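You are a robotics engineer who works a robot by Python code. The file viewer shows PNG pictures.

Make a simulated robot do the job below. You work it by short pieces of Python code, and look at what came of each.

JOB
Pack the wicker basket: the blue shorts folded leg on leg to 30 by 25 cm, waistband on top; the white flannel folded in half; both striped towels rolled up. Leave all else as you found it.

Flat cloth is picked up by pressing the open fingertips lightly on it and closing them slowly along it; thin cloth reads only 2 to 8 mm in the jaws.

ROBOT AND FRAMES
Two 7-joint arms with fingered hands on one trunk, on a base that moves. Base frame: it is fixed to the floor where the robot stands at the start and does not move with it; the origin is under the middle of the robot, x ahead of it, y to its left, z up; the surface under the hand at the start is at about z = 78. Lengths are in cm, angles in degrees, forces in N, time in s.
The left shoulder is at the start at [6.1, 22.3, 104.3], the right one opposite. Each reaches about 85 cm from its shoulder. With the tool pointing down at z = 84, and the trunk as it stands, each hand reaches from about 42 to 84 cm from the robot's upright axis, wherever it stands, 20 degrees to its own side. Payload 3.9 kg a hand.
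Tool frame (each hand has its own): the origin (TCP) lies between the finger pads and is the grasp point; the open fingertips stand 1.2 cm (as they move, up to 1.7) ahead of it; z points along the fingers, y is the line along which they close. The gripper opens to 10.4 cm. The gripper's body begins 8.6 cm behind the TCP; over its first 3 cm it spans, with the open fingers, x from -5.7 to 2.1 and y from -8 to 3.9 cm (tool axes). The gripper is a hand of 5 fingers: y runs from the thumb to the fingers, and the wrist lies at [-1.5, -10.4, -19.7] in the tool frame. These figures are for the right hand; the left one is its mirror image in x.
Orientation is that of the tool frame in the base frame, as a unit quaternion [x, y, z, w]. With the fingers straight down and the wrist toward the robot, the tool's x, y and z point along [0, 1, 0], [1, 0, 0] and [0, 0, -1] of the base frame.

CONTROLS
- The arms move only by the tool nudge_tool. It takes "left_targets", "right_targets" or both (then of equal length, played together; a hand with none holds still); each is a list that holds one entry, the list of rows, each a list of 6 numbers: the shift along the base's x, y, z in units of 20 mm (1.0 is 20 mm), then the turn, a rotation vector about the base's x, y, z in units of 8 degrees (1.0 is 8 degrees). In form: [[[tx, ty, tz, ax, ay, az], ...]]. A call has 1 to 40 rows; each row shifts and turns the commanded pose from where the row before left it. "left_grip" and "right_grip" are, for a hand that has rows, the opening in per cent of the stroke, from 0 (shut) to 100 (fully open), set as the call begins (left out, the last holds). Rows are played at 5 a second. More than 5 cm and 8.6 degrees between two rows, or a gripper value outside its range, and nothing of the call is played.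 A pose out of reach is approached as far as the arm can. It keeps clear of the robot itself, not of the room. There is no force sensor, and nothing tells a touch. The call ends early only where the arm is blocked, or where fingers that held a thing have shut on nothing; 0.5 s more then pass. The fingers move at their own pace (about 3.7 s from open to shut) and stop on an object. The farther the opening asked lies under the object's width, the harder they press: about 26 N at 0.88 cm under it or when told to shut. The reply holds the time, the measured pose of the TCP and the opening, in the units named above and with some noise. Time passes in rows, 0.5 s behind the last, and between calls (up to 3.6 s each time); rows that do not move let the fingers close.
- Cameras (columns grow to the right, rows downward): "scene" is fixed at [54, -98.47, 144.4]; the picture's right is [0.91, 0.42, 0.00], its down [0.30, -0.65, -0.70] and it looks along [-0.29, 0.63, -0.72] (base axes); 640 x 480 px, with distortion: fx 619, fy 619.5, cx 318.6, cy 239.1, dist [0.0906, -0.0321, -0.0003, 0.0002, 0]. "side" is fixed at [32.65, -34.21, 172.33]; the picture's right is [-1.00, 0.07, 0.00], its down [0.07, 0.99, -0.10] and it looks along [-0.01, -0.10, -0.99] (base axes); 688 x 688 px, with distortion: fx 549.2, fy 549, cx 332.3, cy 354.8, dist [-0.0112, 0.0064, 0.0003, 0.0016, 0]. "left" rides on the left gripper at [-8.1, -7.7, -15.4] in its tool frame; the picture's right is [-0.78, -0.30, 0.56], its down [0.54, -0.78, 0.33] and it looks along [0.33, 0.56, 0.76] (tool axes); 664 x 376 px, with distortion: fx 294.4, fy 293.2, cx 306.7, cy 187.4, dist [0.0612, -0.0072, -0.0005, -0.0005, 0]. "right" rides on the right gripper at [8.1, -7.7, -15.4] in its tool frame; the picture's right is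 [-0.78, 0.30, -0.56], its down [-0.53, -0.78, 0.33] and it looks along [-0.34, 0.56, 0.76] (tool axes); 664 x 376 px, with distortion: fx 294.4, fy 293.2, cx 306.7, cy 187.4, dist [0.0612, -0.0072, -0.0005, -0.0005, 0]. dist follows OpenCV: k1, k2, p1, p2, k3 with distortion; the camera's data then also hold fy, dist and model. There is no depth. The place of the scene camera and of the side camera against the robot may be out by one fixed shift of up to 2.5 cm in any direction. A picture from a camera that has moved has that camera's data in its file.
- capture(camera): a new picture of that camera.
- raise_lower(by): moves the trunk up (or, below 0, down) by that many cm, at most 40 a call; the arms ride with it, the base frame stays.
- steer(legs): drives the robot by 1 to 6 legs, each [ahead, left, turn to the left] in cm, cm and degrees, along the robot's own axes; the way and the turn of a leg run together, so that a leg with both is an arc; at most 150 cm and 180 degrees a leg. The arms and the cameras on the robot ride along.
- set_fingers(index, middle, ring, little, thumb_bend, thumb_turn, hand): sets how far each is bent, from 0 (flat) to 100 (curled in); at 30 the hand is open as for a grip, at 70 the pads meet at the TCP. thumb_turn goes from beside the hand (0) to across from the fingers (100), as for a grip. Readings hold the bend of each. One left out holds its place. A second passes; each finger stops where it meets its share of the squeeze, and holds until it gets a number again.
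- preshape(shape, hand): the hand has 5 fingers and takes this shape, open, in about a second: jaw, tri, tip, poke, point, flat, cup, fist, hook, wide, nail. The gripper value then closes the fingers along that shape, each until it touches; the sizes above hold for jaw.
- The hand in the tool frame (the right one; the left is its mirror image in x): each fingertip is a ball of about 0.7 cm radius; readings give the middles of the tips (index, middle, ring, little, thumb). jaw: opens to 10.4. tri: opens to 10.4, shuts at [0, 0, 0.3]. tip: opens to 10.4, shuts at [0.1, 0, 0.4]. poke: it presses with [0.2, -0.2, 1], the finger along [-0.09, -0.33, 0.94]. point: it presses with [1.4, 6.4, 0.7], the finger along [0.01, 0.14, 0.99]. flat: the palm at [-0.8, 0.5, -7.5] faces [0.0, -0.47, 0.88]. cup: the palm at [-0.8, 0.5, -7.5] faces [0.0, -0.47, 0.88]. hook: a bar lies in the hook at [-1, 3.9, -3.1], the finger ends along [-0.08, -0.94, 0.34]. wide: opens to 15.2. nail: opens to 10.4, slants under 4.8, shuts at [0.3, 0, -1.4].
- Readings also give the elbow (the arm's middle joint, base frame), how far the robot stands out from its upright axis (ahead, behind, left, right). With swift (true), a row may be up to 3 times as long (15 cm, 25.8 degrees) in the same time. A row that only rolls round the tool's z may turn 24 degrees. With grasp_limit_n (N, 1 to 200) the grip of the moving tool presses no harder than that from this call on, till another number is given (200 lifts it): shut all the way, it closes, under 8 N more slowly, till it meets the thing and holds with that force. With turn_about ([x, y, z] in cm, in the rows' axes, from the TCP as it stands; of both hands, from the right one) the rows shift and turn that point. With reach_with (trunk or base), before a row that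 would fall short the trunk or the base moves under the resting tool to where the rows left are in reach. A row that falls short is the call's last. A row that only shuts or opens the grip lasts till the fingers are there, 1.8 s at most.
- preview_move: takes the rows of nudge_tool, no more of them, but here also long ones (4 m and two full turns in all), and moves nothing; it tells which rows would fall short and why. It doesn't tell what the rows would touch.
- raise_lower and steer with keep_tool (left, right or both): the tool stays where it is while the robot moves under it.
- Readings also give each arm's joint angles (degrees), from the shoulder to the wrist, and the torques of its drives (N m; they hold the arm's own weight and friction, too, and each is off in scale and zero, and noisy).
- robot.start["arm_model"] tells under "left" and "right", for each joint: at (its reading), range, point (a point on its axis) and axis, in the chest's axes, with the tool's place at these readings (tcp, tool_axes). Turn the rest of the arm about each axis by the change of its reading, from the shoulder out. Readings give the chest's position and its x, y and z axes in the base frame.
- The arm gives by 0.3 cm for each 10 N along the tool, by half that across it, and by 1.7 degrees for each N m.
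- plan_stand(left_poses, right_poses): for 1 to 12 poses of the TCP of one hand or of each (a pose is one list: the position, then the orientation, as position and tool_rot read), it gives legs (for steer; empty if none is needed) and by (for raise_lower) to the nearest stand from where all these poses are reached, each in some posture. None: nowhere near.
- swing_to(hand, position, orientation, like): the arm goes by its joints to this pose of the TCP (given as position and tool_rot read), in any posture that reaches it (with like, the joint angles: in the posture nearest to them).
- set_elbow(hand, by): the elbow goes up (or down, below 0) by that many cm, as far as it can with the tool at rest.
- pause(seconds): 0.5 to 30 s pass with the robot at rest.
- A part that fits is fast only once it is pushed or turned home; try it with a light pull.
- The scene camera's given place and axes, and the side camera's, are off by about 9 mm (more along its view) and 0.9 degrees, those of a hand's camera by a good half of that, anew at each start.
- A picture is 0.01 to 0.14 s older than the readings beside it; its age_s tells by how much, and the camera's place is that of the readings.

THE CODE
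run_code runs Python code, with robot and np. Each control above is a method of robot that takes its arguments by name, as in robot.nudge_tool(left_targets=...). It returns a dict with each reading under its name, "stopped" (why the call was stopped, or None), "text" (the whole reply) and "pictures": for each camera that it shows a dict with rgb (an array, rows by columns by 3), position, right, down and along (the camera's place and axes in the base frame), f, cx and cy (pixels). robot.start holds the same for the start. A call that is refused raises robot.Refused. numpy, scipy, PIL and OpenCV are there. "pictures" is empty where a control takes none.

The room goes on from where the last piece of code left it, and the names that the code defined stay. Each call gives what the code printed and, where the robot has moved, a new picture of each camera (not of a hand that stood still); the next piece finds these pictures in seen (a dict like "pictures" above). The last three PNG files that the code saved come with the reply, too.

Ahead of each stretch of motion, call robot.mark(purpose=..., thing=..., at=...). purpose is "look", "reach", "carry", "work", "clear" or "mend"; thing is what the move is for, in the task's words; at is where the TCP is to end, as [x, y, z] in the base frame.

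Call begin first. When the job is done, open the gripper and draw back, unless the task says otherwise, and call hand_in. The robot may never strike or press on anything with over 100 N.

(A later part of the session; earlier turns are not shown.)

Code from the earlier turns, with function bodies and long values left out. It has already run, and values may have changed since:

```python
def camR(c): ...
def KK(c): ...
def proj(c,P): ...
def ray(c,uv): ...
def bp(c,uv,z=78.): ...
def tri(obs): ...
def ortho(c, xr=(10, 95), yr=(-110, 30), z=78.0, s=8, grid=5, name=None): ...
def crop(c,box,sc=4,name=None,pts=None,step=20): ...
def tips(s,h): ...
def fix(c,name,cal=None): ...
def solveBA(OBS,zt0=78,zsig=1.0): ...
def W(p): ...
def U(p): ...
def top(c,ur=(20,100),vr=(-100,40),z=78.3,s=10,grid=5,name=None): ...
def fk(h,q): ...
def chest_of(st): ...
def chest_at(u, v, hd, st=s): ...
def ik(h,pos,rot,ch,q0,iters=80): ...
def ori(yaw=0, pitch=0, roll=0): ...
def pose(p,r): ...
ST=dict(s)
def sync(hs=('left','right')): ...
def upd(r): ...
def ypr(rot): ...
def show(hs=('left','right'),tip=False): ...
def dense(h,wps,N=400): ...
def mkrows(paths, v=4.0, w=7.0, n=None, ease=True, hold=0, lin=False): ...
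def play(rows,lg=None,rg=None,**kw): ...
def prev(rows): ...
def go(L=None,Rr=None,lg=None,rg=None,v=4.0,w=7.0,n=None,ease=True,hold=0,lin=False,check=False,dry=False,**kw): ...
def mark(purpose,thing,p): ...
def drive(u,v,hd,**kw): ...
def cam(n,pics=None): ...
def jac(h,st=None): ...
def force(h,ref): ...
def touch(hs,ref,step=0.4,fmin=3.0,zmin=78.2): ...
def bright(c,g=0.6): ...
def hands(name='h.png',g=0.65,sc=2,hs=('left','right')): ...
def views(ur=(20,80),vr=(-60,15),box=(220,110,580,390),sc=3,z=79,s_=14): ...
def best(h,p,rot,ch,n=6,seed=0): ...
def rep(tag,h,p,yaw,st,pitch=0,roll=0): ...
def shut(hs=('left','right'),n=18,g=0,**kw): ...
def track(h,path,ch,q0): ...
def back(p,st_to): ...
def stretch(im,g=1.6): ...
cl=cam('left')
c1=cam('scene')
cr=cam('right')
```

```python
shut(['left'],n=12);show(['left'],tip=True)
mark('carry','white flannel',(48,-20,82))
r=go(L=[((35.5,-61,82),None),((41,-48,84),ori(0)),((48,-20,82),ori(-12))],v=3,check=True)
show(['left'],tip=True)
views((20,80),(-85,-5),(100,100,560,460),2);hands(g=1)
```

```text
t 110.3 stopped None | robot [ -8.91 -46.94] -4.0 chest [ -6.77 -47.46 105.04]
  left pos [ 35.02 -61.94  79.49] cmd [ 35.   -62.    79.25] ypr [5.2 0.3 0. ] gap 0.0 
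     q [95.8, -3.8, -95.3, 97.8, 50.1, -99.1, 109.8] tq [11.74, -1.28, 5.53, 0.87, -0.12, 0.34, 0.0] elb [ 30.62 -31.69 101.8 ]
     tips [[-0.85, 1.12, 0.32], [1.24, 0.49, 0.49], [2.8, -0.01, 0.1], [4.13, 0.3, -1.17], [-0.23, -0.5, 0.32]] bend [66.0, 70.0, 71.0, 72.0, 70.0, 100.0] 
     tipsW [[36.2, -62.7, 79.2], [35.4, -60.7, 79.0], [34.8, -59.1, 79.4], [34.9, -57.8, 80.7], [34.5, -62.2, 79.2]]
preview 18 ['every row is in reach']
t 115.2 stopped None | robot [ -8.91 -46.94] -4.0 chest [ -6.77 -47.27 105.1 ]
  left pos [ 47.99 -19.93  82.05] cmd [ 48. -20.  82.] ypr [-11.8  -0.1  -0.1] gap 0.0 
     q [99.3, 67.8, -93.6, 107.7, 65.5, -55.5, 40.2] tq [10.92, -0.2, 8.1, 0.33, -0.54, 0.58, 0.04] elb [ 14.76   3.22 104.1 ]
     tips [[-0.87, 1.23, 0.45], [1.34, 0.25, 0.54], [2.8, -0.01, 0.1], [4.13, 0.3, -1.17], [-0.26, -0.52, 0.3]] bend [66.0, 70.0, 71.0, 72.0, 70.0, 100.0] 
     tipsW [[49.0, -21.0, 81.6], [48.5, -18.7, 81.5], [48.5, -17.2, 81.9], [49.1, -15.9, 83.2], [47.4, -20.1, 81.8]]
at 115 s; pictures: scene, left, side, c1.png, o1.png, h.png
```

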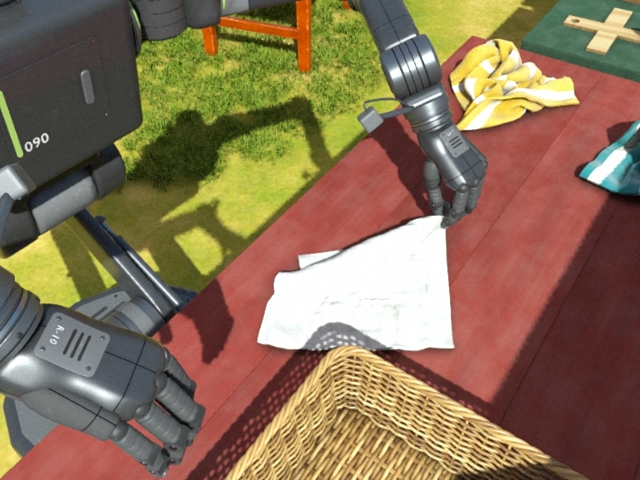

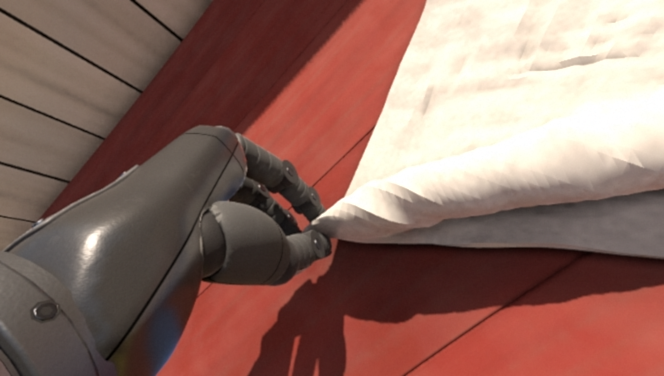

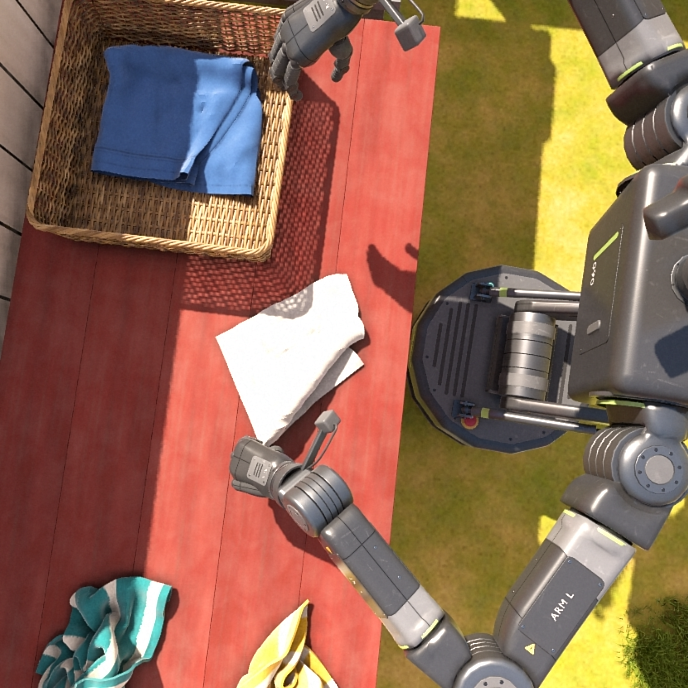

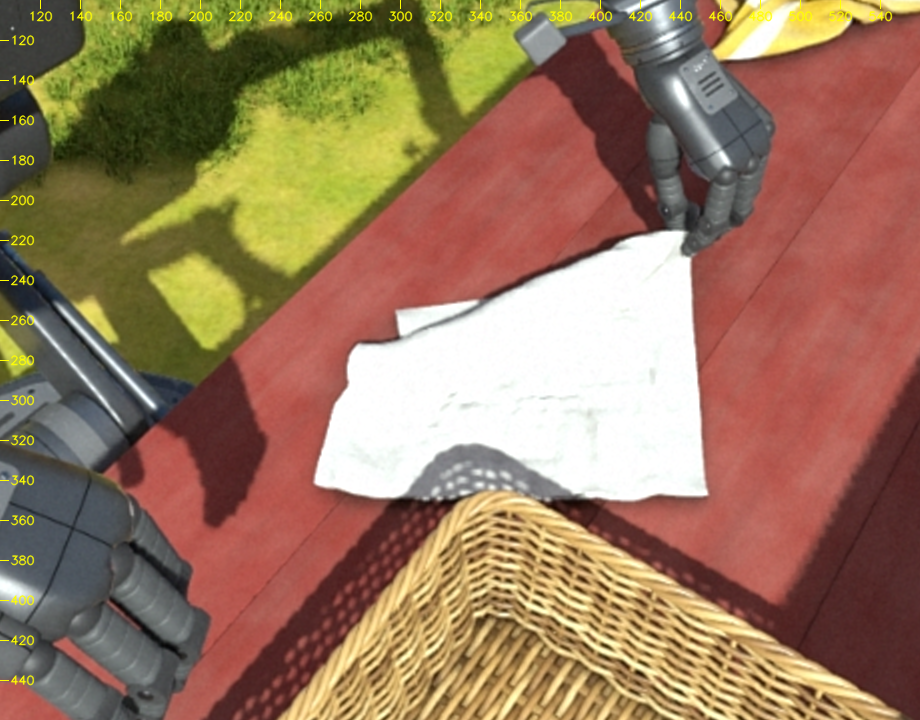

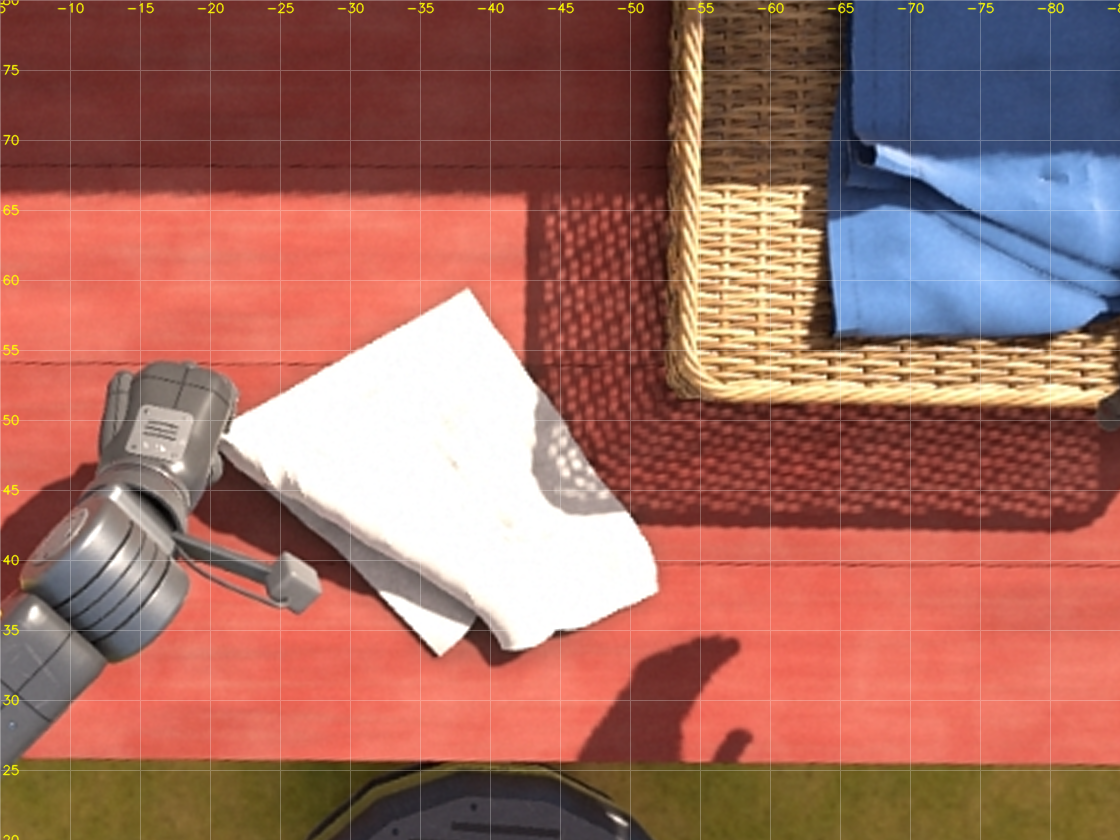

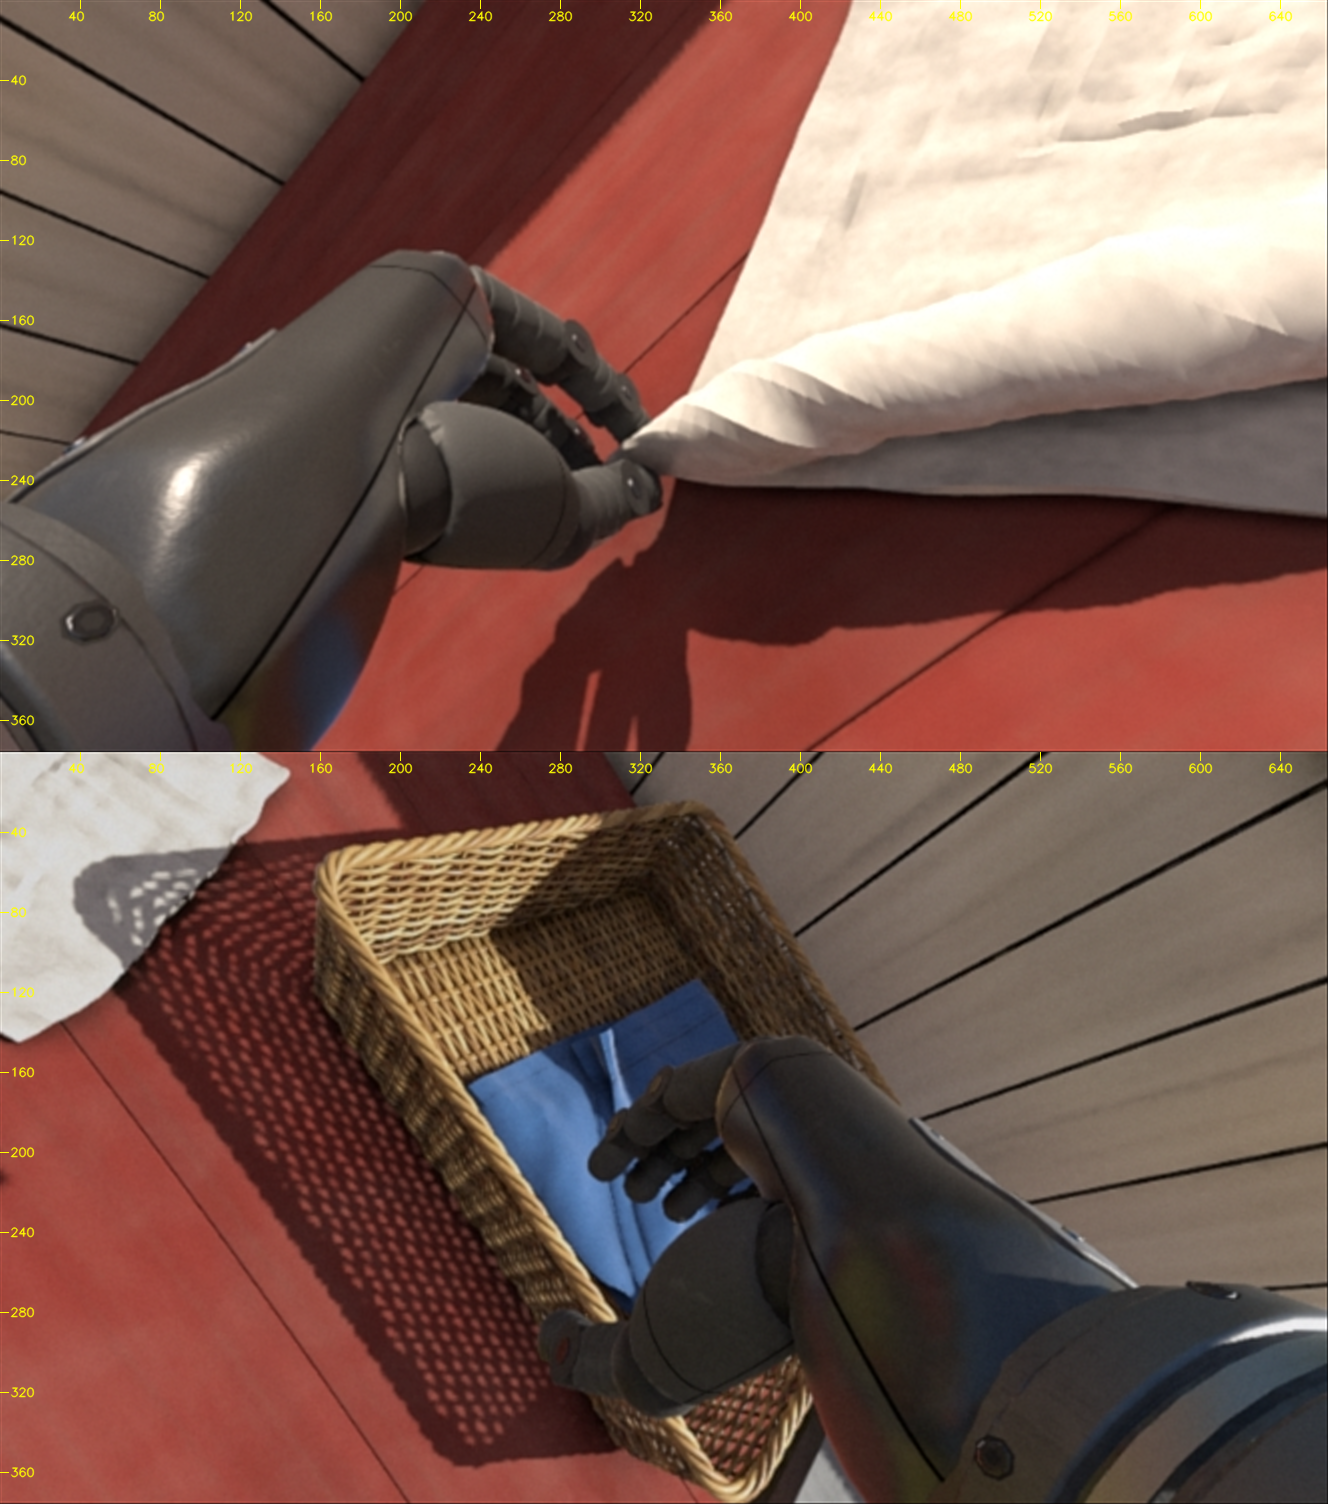

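```python
mark('reach','white flannel',(56.3,-37.6,79.2))
r=go(Rr=[((51,-52,96),ori(55)),((56.2,-38,85),ori(74)),((56.2,-37.6,80.0),None)],rg=47,v=3.5,check=True)
ref=dict(ST)
r=go(Rr=[(56.2,-37.6,79.1)],n=2);print(force('right',ref))
if force('right',ref)<2.5: touch(['right'],ref,step=0.25,fmin=2.5)
show(['right'],tip=True);hands(g=1,hs=['right'])
```

```text
preview 16 ['every row is in reach']
!! None ['right hand out of reach, approached as far as the arm can: row 1 (row 1: joint 2, 4 at its end (1 is at the shoulder); short by 0.5 cm and 0.0 degrees)']
0.3234901144721453
right z 79.76 cmd 79.75 F 0.2
right z 79.52 cmd 79.5 F 0.7
right z 79.43 cmd 79.25 F 3.3
t 122.3 stopped None | robot [ -8.91 -46.94] -4.0 chest [ -6.71 -47.05 105.09]
  right pos [ 56.17 -37.37  79.43] cmd [ 56.17 -37.39  79.25] ypr [74.   0.2 -0.2] gap 4.87 
     q [91.5, -19.8, -54.4, 11.3, 80.9, -65.7, -56.3] tq [15.8, -1.23, 2.27, 2.9, 0.25, 0.11, -0.02] elb [ 26.34 -59.32 101.1 ]
     tips [[0.59, 3.09, 0.38], [-1.13, 3.24, 0.32], [-2.79, 3.21, 0.12], [-4.1, 3.34, -1.25], [0.0, -3.23, 0.33]] bend [51.0, 51.0, 51.0, 51.0, 52.0, 100.0] 
     tipsW [[56.5, -34.2, 79.1], [58.1, -34.6, 79.1], [59.7, -35.1, 79.3], [61.0, -35.3, 80.7], [55.3, -40.5, 79.1]]
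at 122 s; pictures: scene, right, side, h.png
```

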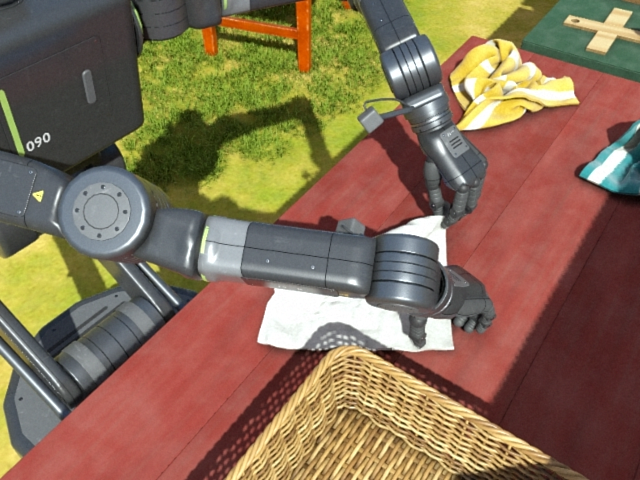

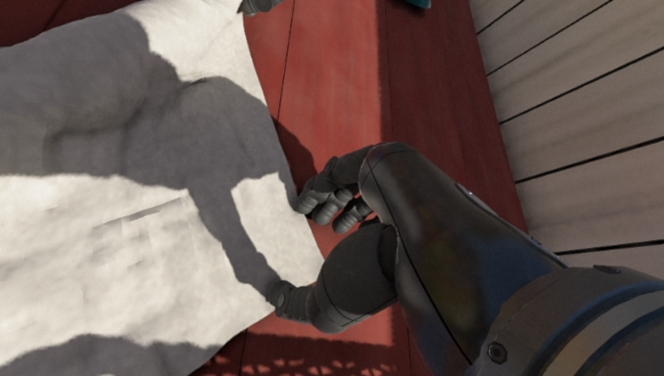

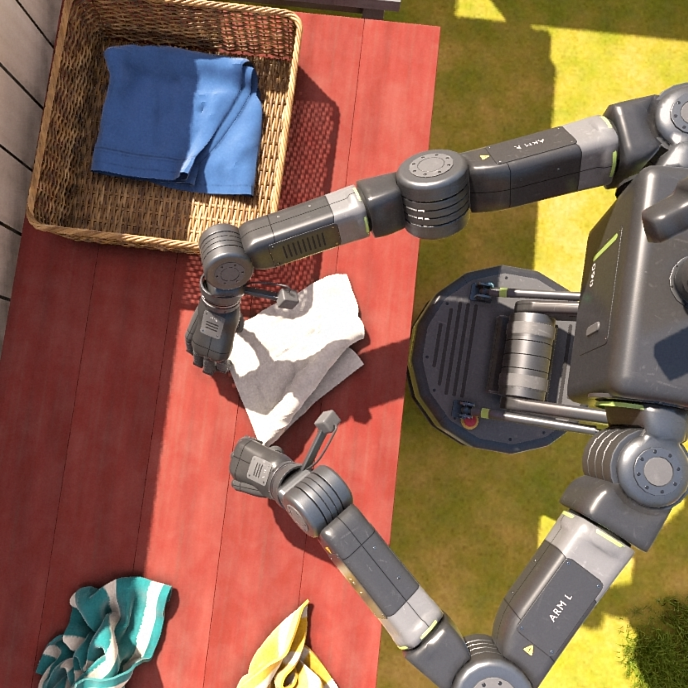

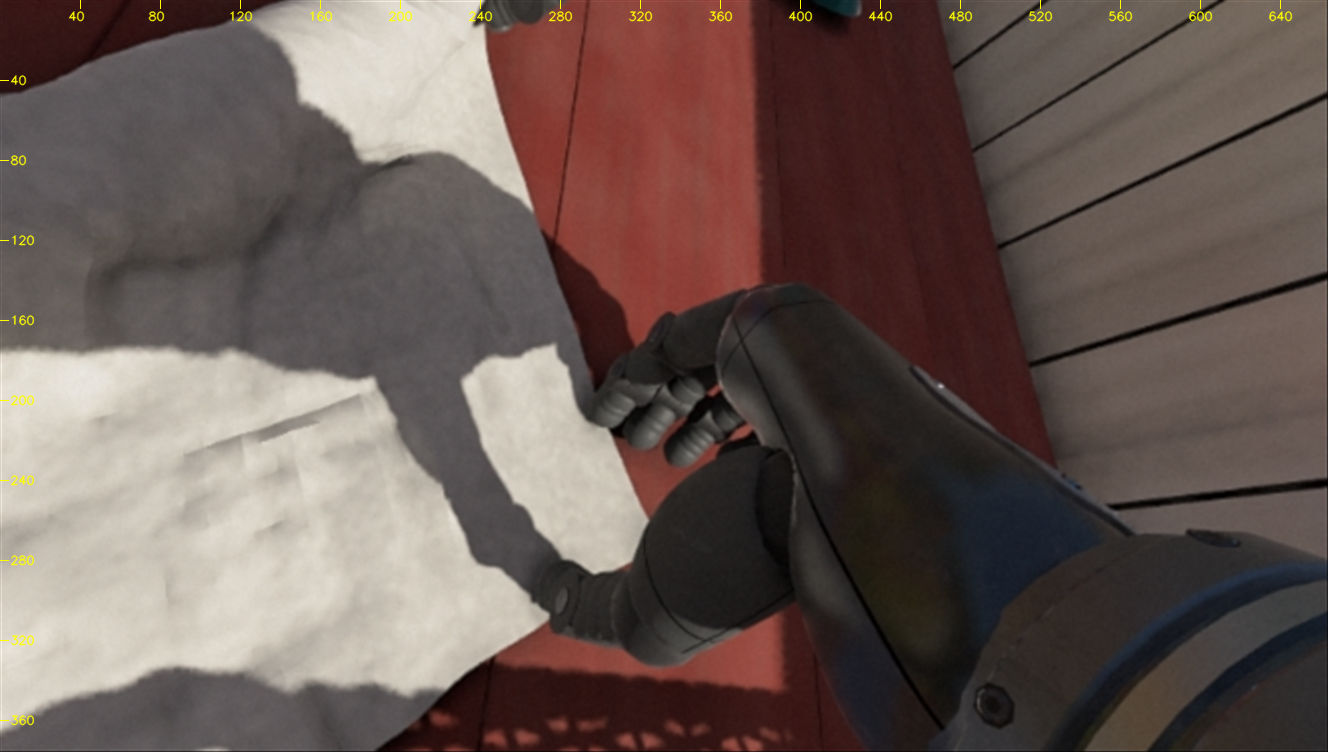

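```python
r=go(Rr=[(55.7,-37.3,79.1)],rg=0,n=8,ease=False,hold=3);show(['right'],tip=True)
mark('work','white flannel',(40,-41,104))
r=go(L=[((47.5,-20,85),None)],Rr=[((54.5,-37.6,84),ori(70))],v=2)
show(tip=True);hands(g=1)
```

```text
t 126.6 stopped None | robot [ -8.91 -46.94] -4.0 chest [ -6.74 -47.06 105.1 ]
  right pos [ 55.62 -37.18  79.49] cmd [ 55.7 -37.3  79.1] ypr [74.   0.4 -0.3] gap 0.0 
     q [91.0, -14.6, -70.2, 21.8, 94.0, -63.2, -50.0] tq [13.14, 0.0, 1.99, 1.42, -0.49, -0.43, -0.07] elb [ 27.03 -61.94 100.2 ]
     tips [[0.6, 0.67, 0.53], [-1.27, 0.5, 0.58], [-2.85, -0.06, 0.09], [-4.35, 0.2, -1.15], [-0.05, -1.03, 0.47]] bend [65.0, 70.0, 71.0, 72.0, 70.0, 100.0] 
     tipsW [[55.2, -36.4, 79.0], [57.0, -37.0, 78.9], [58.3, -38.0, 79.4], [59.8, -38.2, 80.7], [55.4, -38.2, 79.0]]
t 128.4 stopped None | robot [ -8.91 -46.94] -4.0 chest [ -6.65 -47.08 105.04]
  left pos [ 47.54 -19.9   84.99] cmd [ 47.5 -20.   85. ] ypr [-11.8   0.   -0.2] gap 0.0 
     q [102.4, 68.5, -91.7, 109.2, 68.6, -59.6, 39.0] tq [11.12, 0.04, 7.61, -0.24, -0.62, 0.24, -0.03] elb [ 14.43   3.36 104.9 ]
     tips [[-0.87, 1.23, 0.45], [1.34, 0.25, 0.54], [2.8, -0.01, 0.1], [4.13, 0.3, -1.17], [-0.26, -0.52, 0.3]] bend [66.0, 70.0, 71.0, 72.0, 70.0, 100.0] 
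     tipsW [[48.6, -21.0, 84.5], [48.1, -18.6, 84.4], [48.1, -17.2, 84.9], [48.7, -15.9, 86.1], [47.0, -20.1, 84.7]]
  right pos [ 54.3  -37.82  83.97] cmd [ 54.5 -37.6  84. ] ypr [70.3 -0.1 -0.1] gap 0.0 
     q [96.4, -5.4, -81.2, 41.0, 99.6, -60.9, -32.9] tq [17.63, 0.48, 5.5, 1.26, -0.16, 0.38, -0.01] elb [ 28.06 -67.04 102.6 ]
     tips [[0.6, 0.67, 0.53], [-1.27, 0.5, 0.58], [-2.74, 0.12, 0.11], [-4.35, 0.2, -1.15], [-0.05, -1.03, 0.47]] bend [65.0, 70.0, 71.0, 72.0, 70.0, 100.0] 
     tipsW [[54.0, -37.0, 83.4], [55.7, -37.8, 83.4], [56.9, -38.6, 83.9], [58.5, -39.1, 85.1], [54.0, -38.8, 83.5]]
at 128 s; pictures: scene, right, left, side, h.png
```

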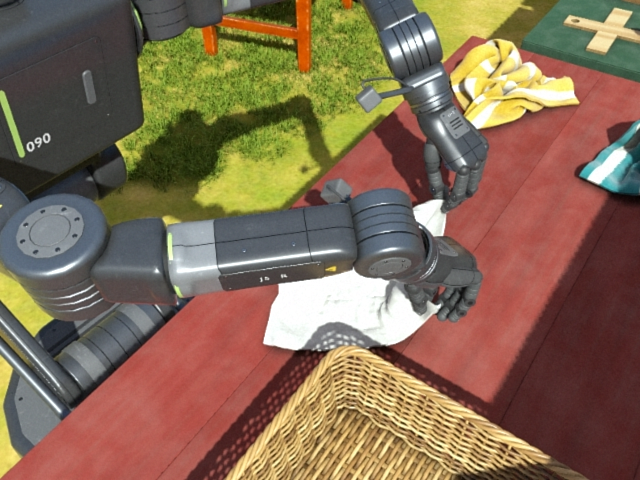

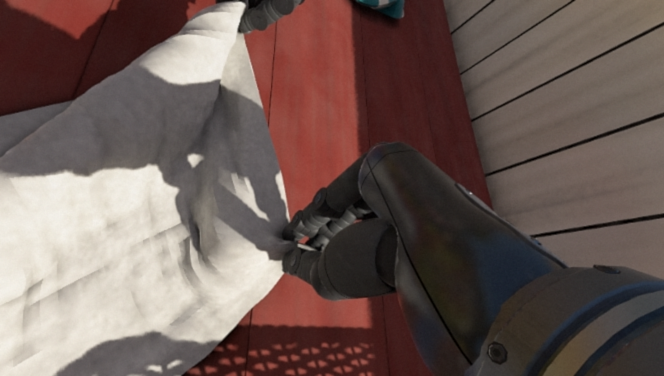

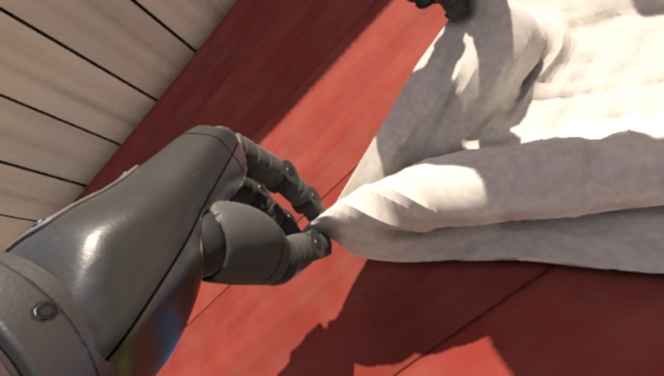

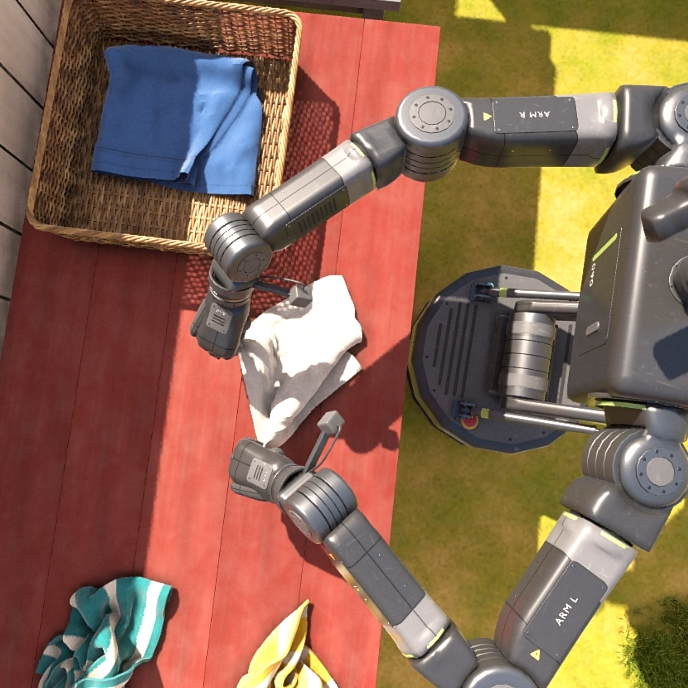

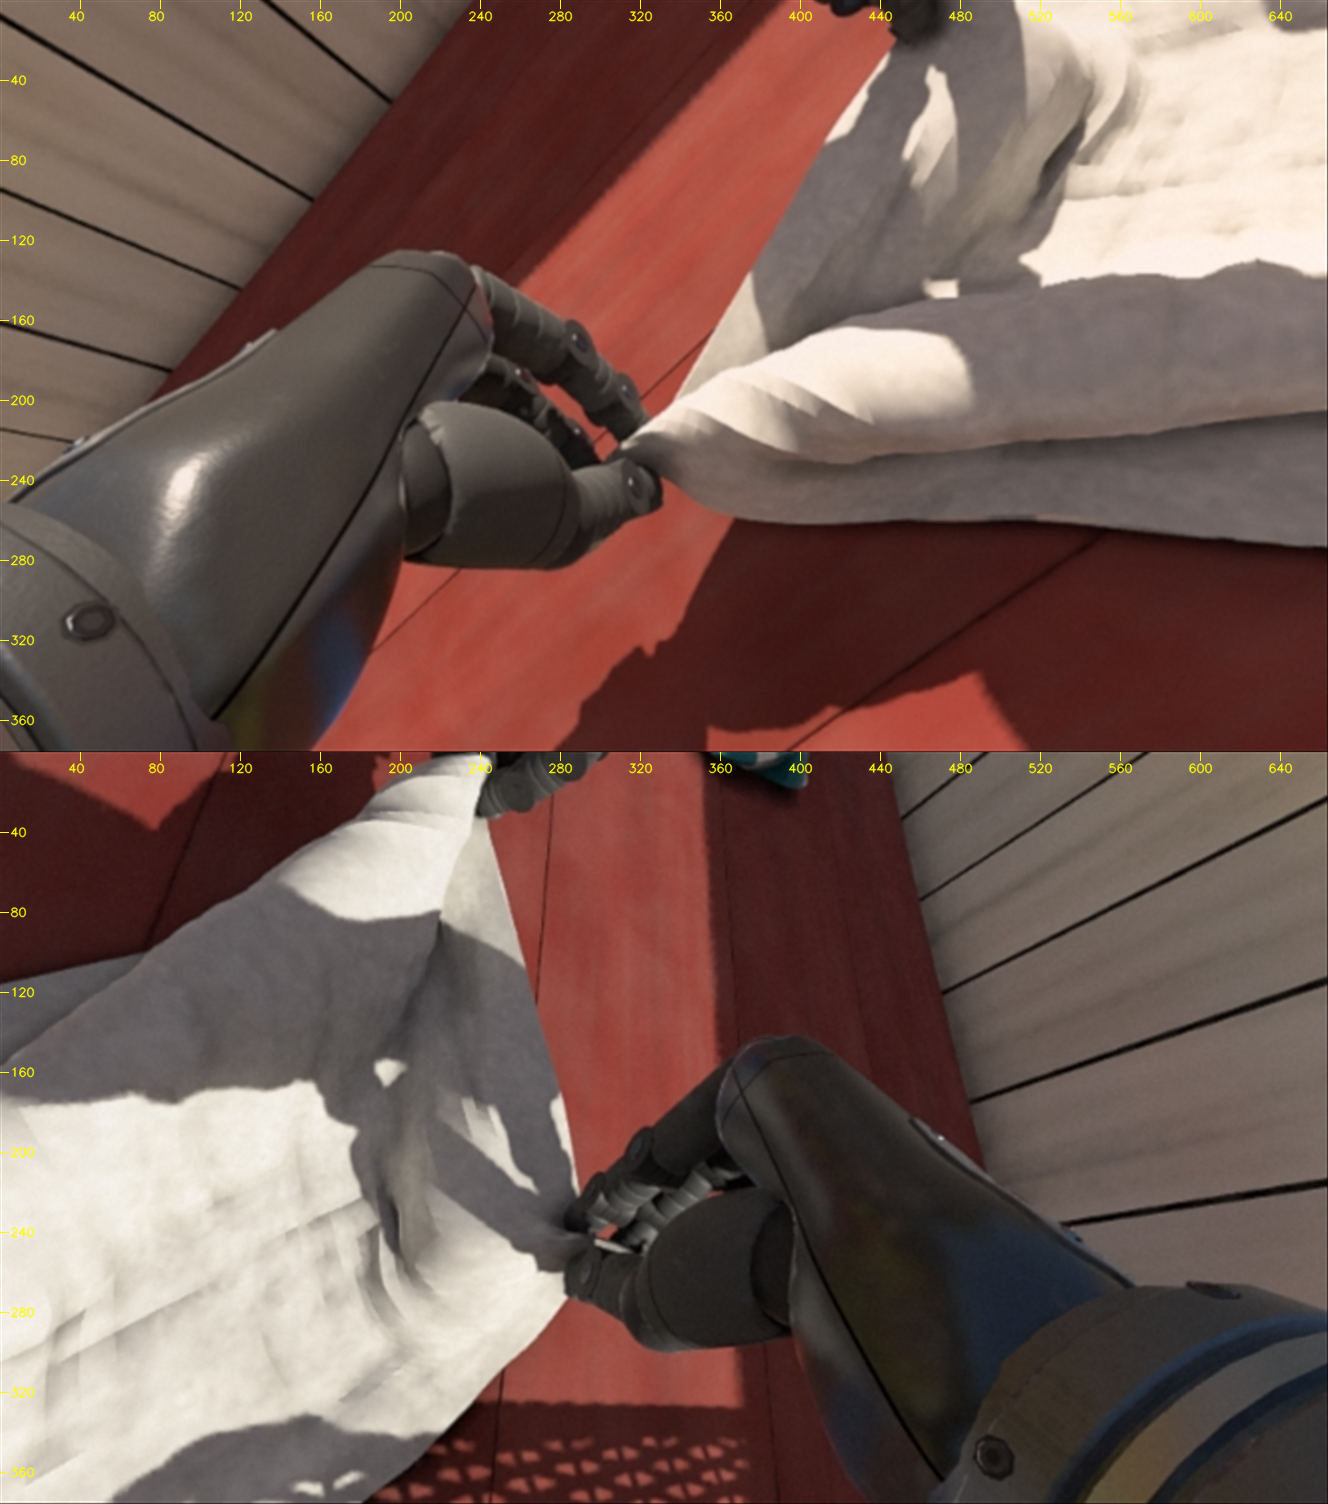

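```python
r=go(L=[((43,-21.5,95),ori(-28)),((37,-23,105),ori(-42,8))],Rr=[((46,-40.5,95),ori(55)),((37,-42.4,105),ori(45,8))],v=3,check=True)
show()
views((20,80),(-75,5),(100,0,560,400),2);hands(g=1)
```

```text
preview 11 ['every row is in reach']
t 131.0 stopped None | robot [ -8.91 -46.94] -4.0 chest [ -6.82 -47.15 105.11]
  left pos [ 36.95 -22.89 105.  ] cmd [ 37. -23. 105.] ypr [-41.9   8.2   0.1] gap 0.0 
     q [120.1, 76.7, -74.9, 115.8, 105.6, -73.5, 6.5] tq [8.49, -2.74, 6.62, -1.73, -0.28, 0.63, 0.0] elb [  9.36   5.48 108.2 ]
  right pos [ 36.76 -42.61 104.96] cmd [ 37.  -42.4 105. ] ypr [45.   8.  -0.1] gap 0.0 
     q [122.1, 21.9, -80.1, 105.4, 85.8, -66.1, 42.3] tq [13.36, 0.11, 7.52, -1.54, -0.65, 0.2, -0.07] elb [ 23.33 -82.24 116.5 ]
at 133 s; pictures: scene, right, left, side, c1.png, o1.png, h.png
```

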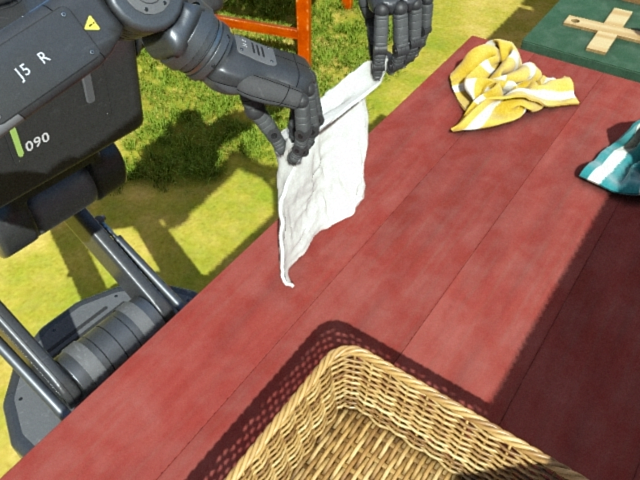

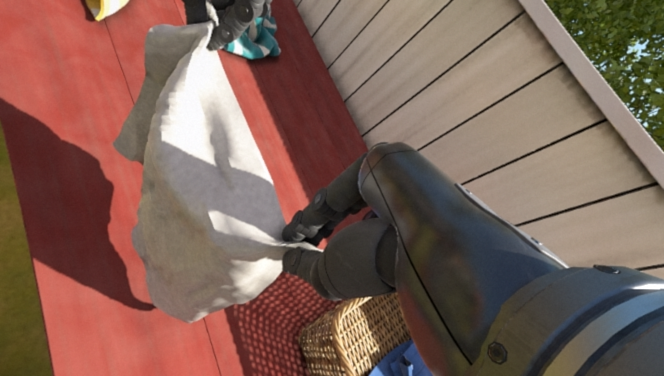

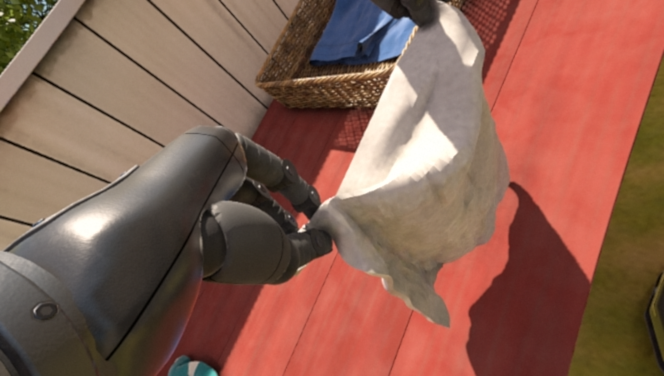

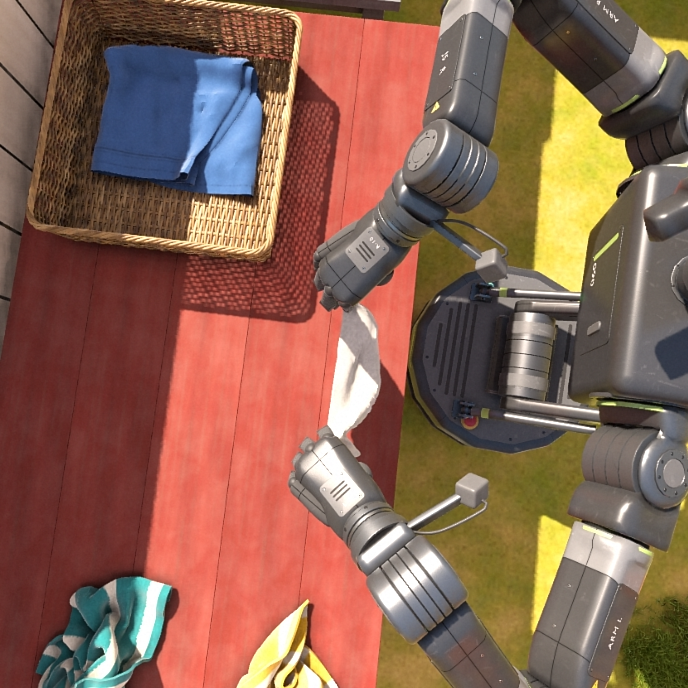

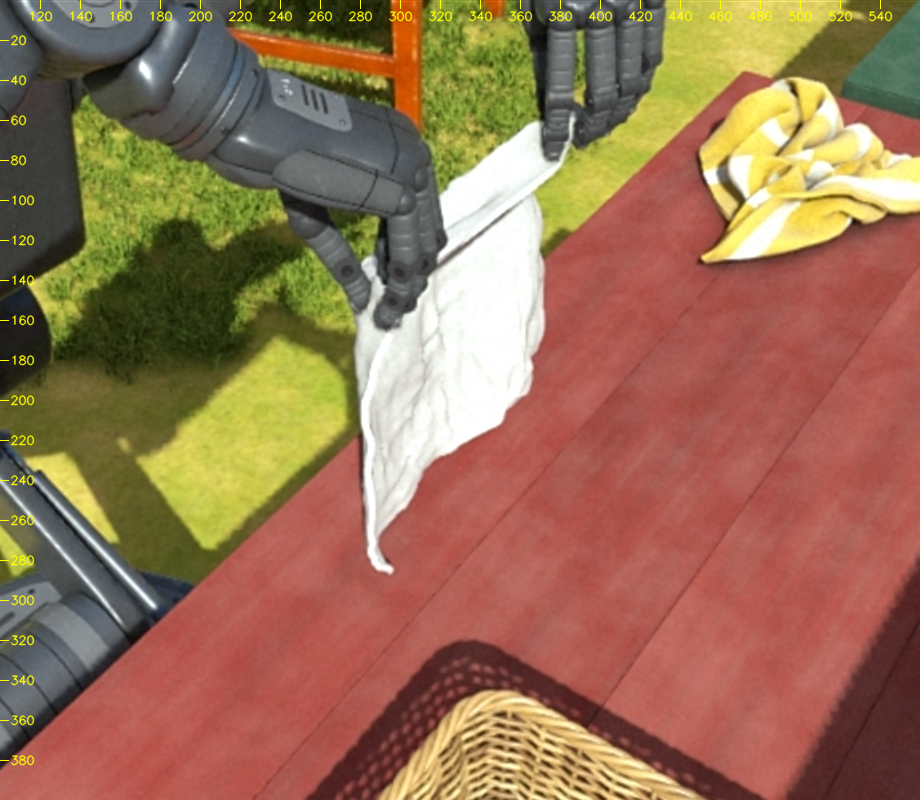

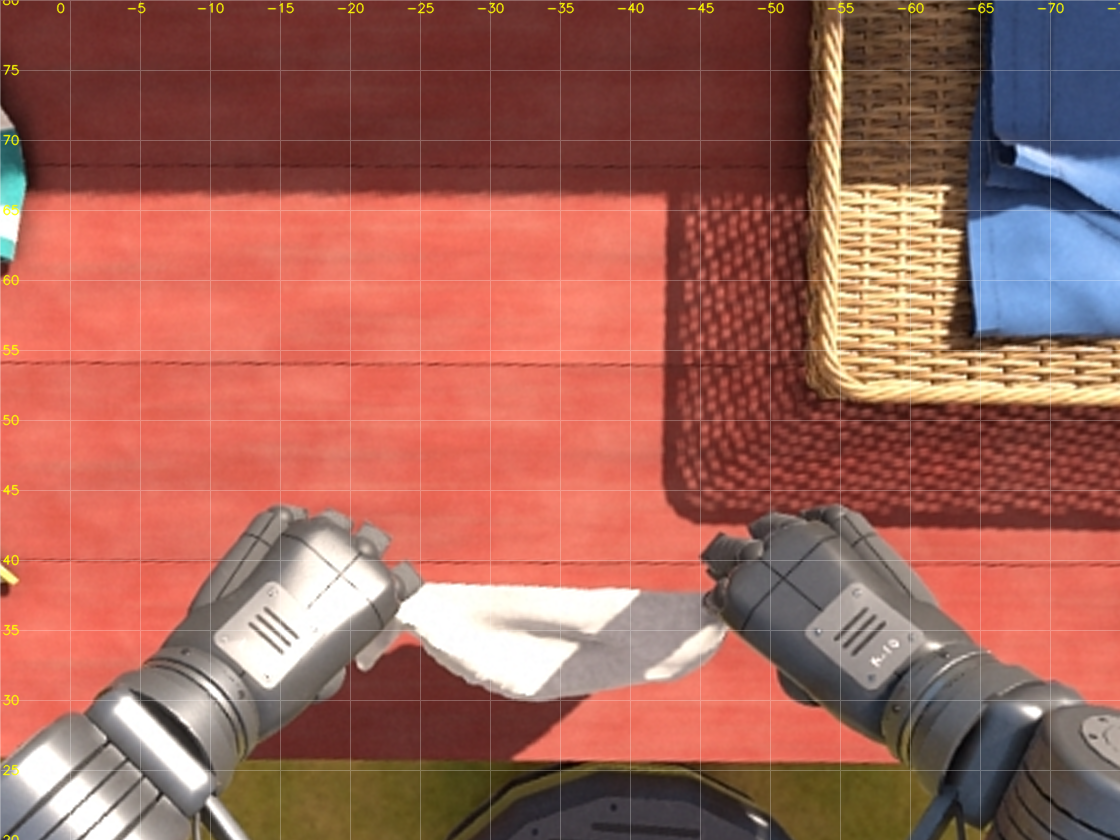

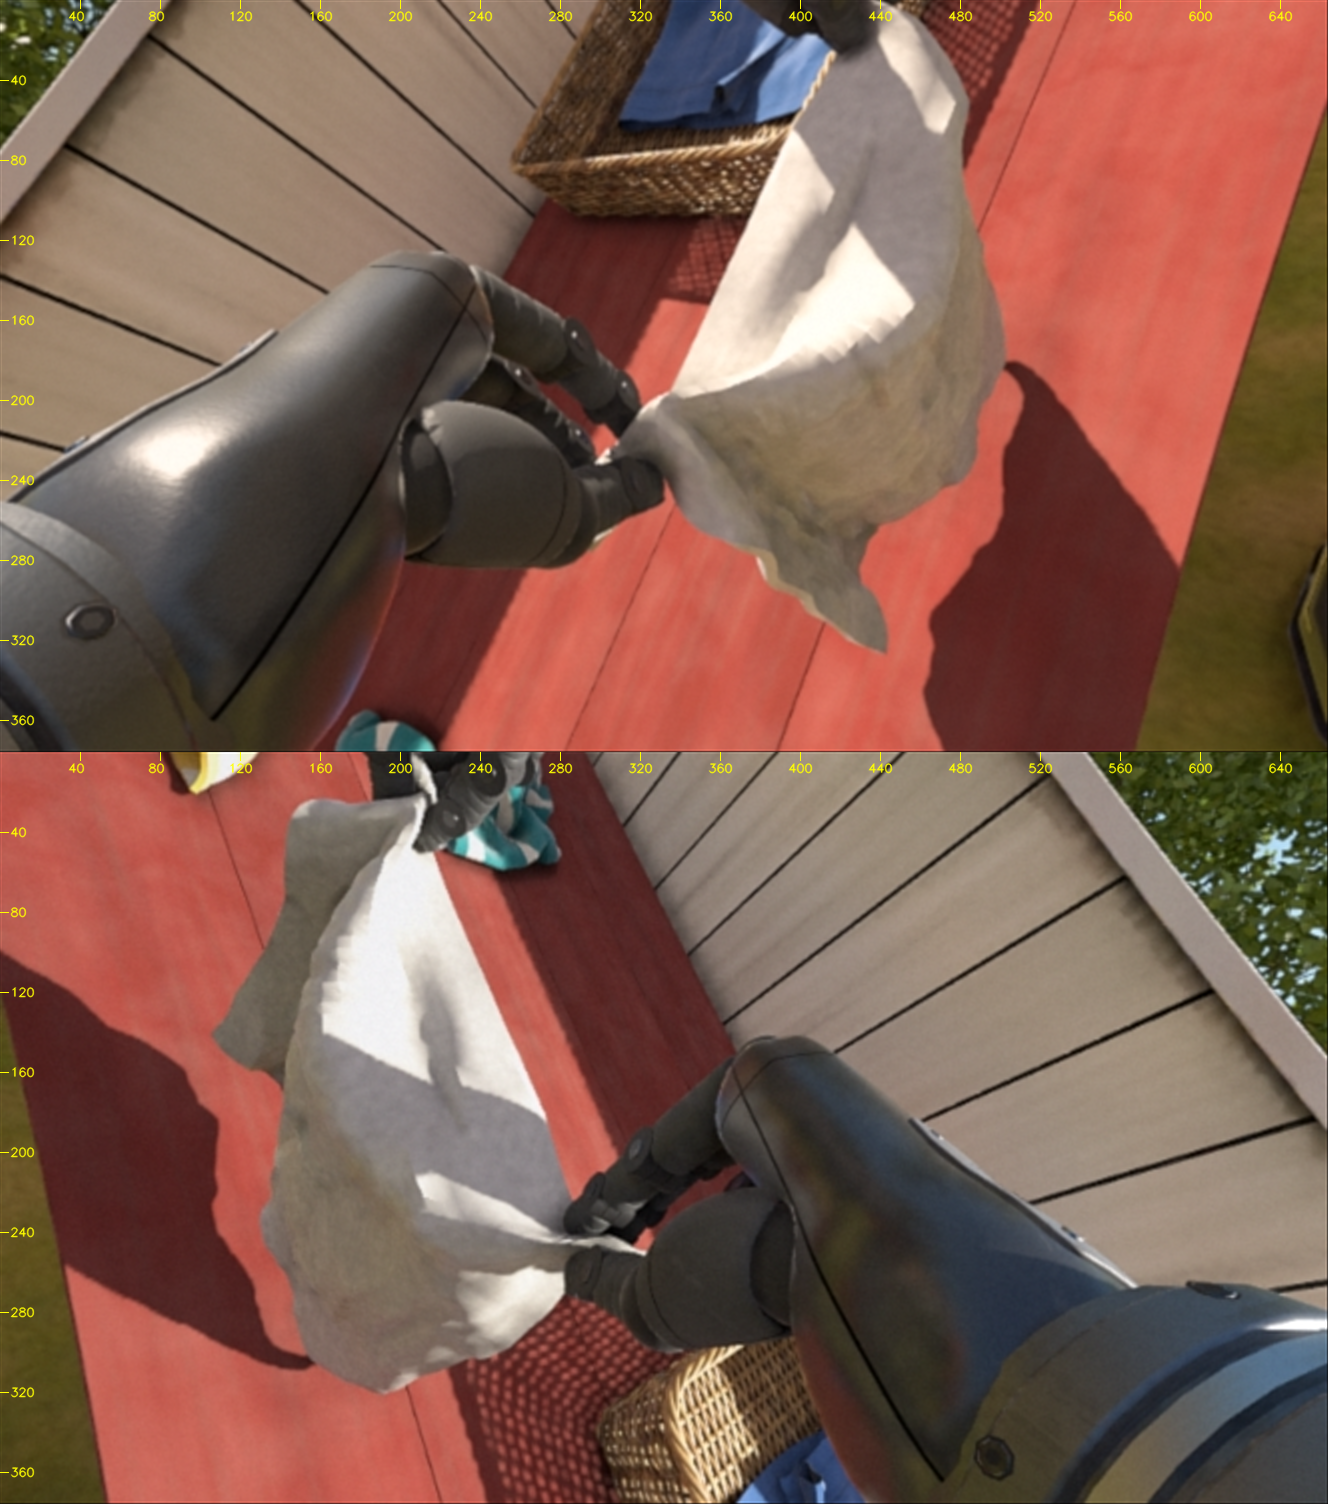

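```python
r=go(L=[((37.5,-23,101.5),ori(-42,8)),((45,-23,94),ori(-42,6)),((54,-23,85),ori(-42,3)),((62,-23,80.3),ori(-42,0))],
     Rr=[((37.5,-42.4,101.5),ori(45,8)),((45,-42.4,94),ori(45,6)),((54,-42.4,85),ori(45,3)),((62,-42.4,80.3),ori(43,0))],v=2.2,check=True)
show()
views((20,80),(-75,5),(200,100,640,440),2)
```

```text
preview 19 ['every row is in reach']
t 139.7 stopped None | robot [ -8.91 -46.94] -4.0 chest [ -6.56 -47.1  105.  ]
  left pos [ 62.   -22.88  80.29] cmd [ 62.  -23.   80.3] ypr [-42.2   0.4  -0.5] gap 0.0 
     q [94.0, 41.4, -85.9, 56.0, 104.0, -53.9, -29.8] tq [17.44, 2.22, 6.16, 0.34, -0.2, 0.69, -0.02] elb [ 25.68  -6.98 101.8 ]
  right pos [ 61.86 -42.52  80.22] cmd [ 62.  -42.4  80.3] ypr [43.  -0.4 -0.1] gap 0.0 
     q [94.9, -11.1, -83.8, 22.2, 91.7, -52.3, -17.6] tq [18.41, 0.54, 3.24, 1.13, -0.38, 0.44, 0.0] elb [ 27.56 -63.77 101.7 ]
at 140 s; pictures: scene, right, left, side, c1.png, o1.png
```

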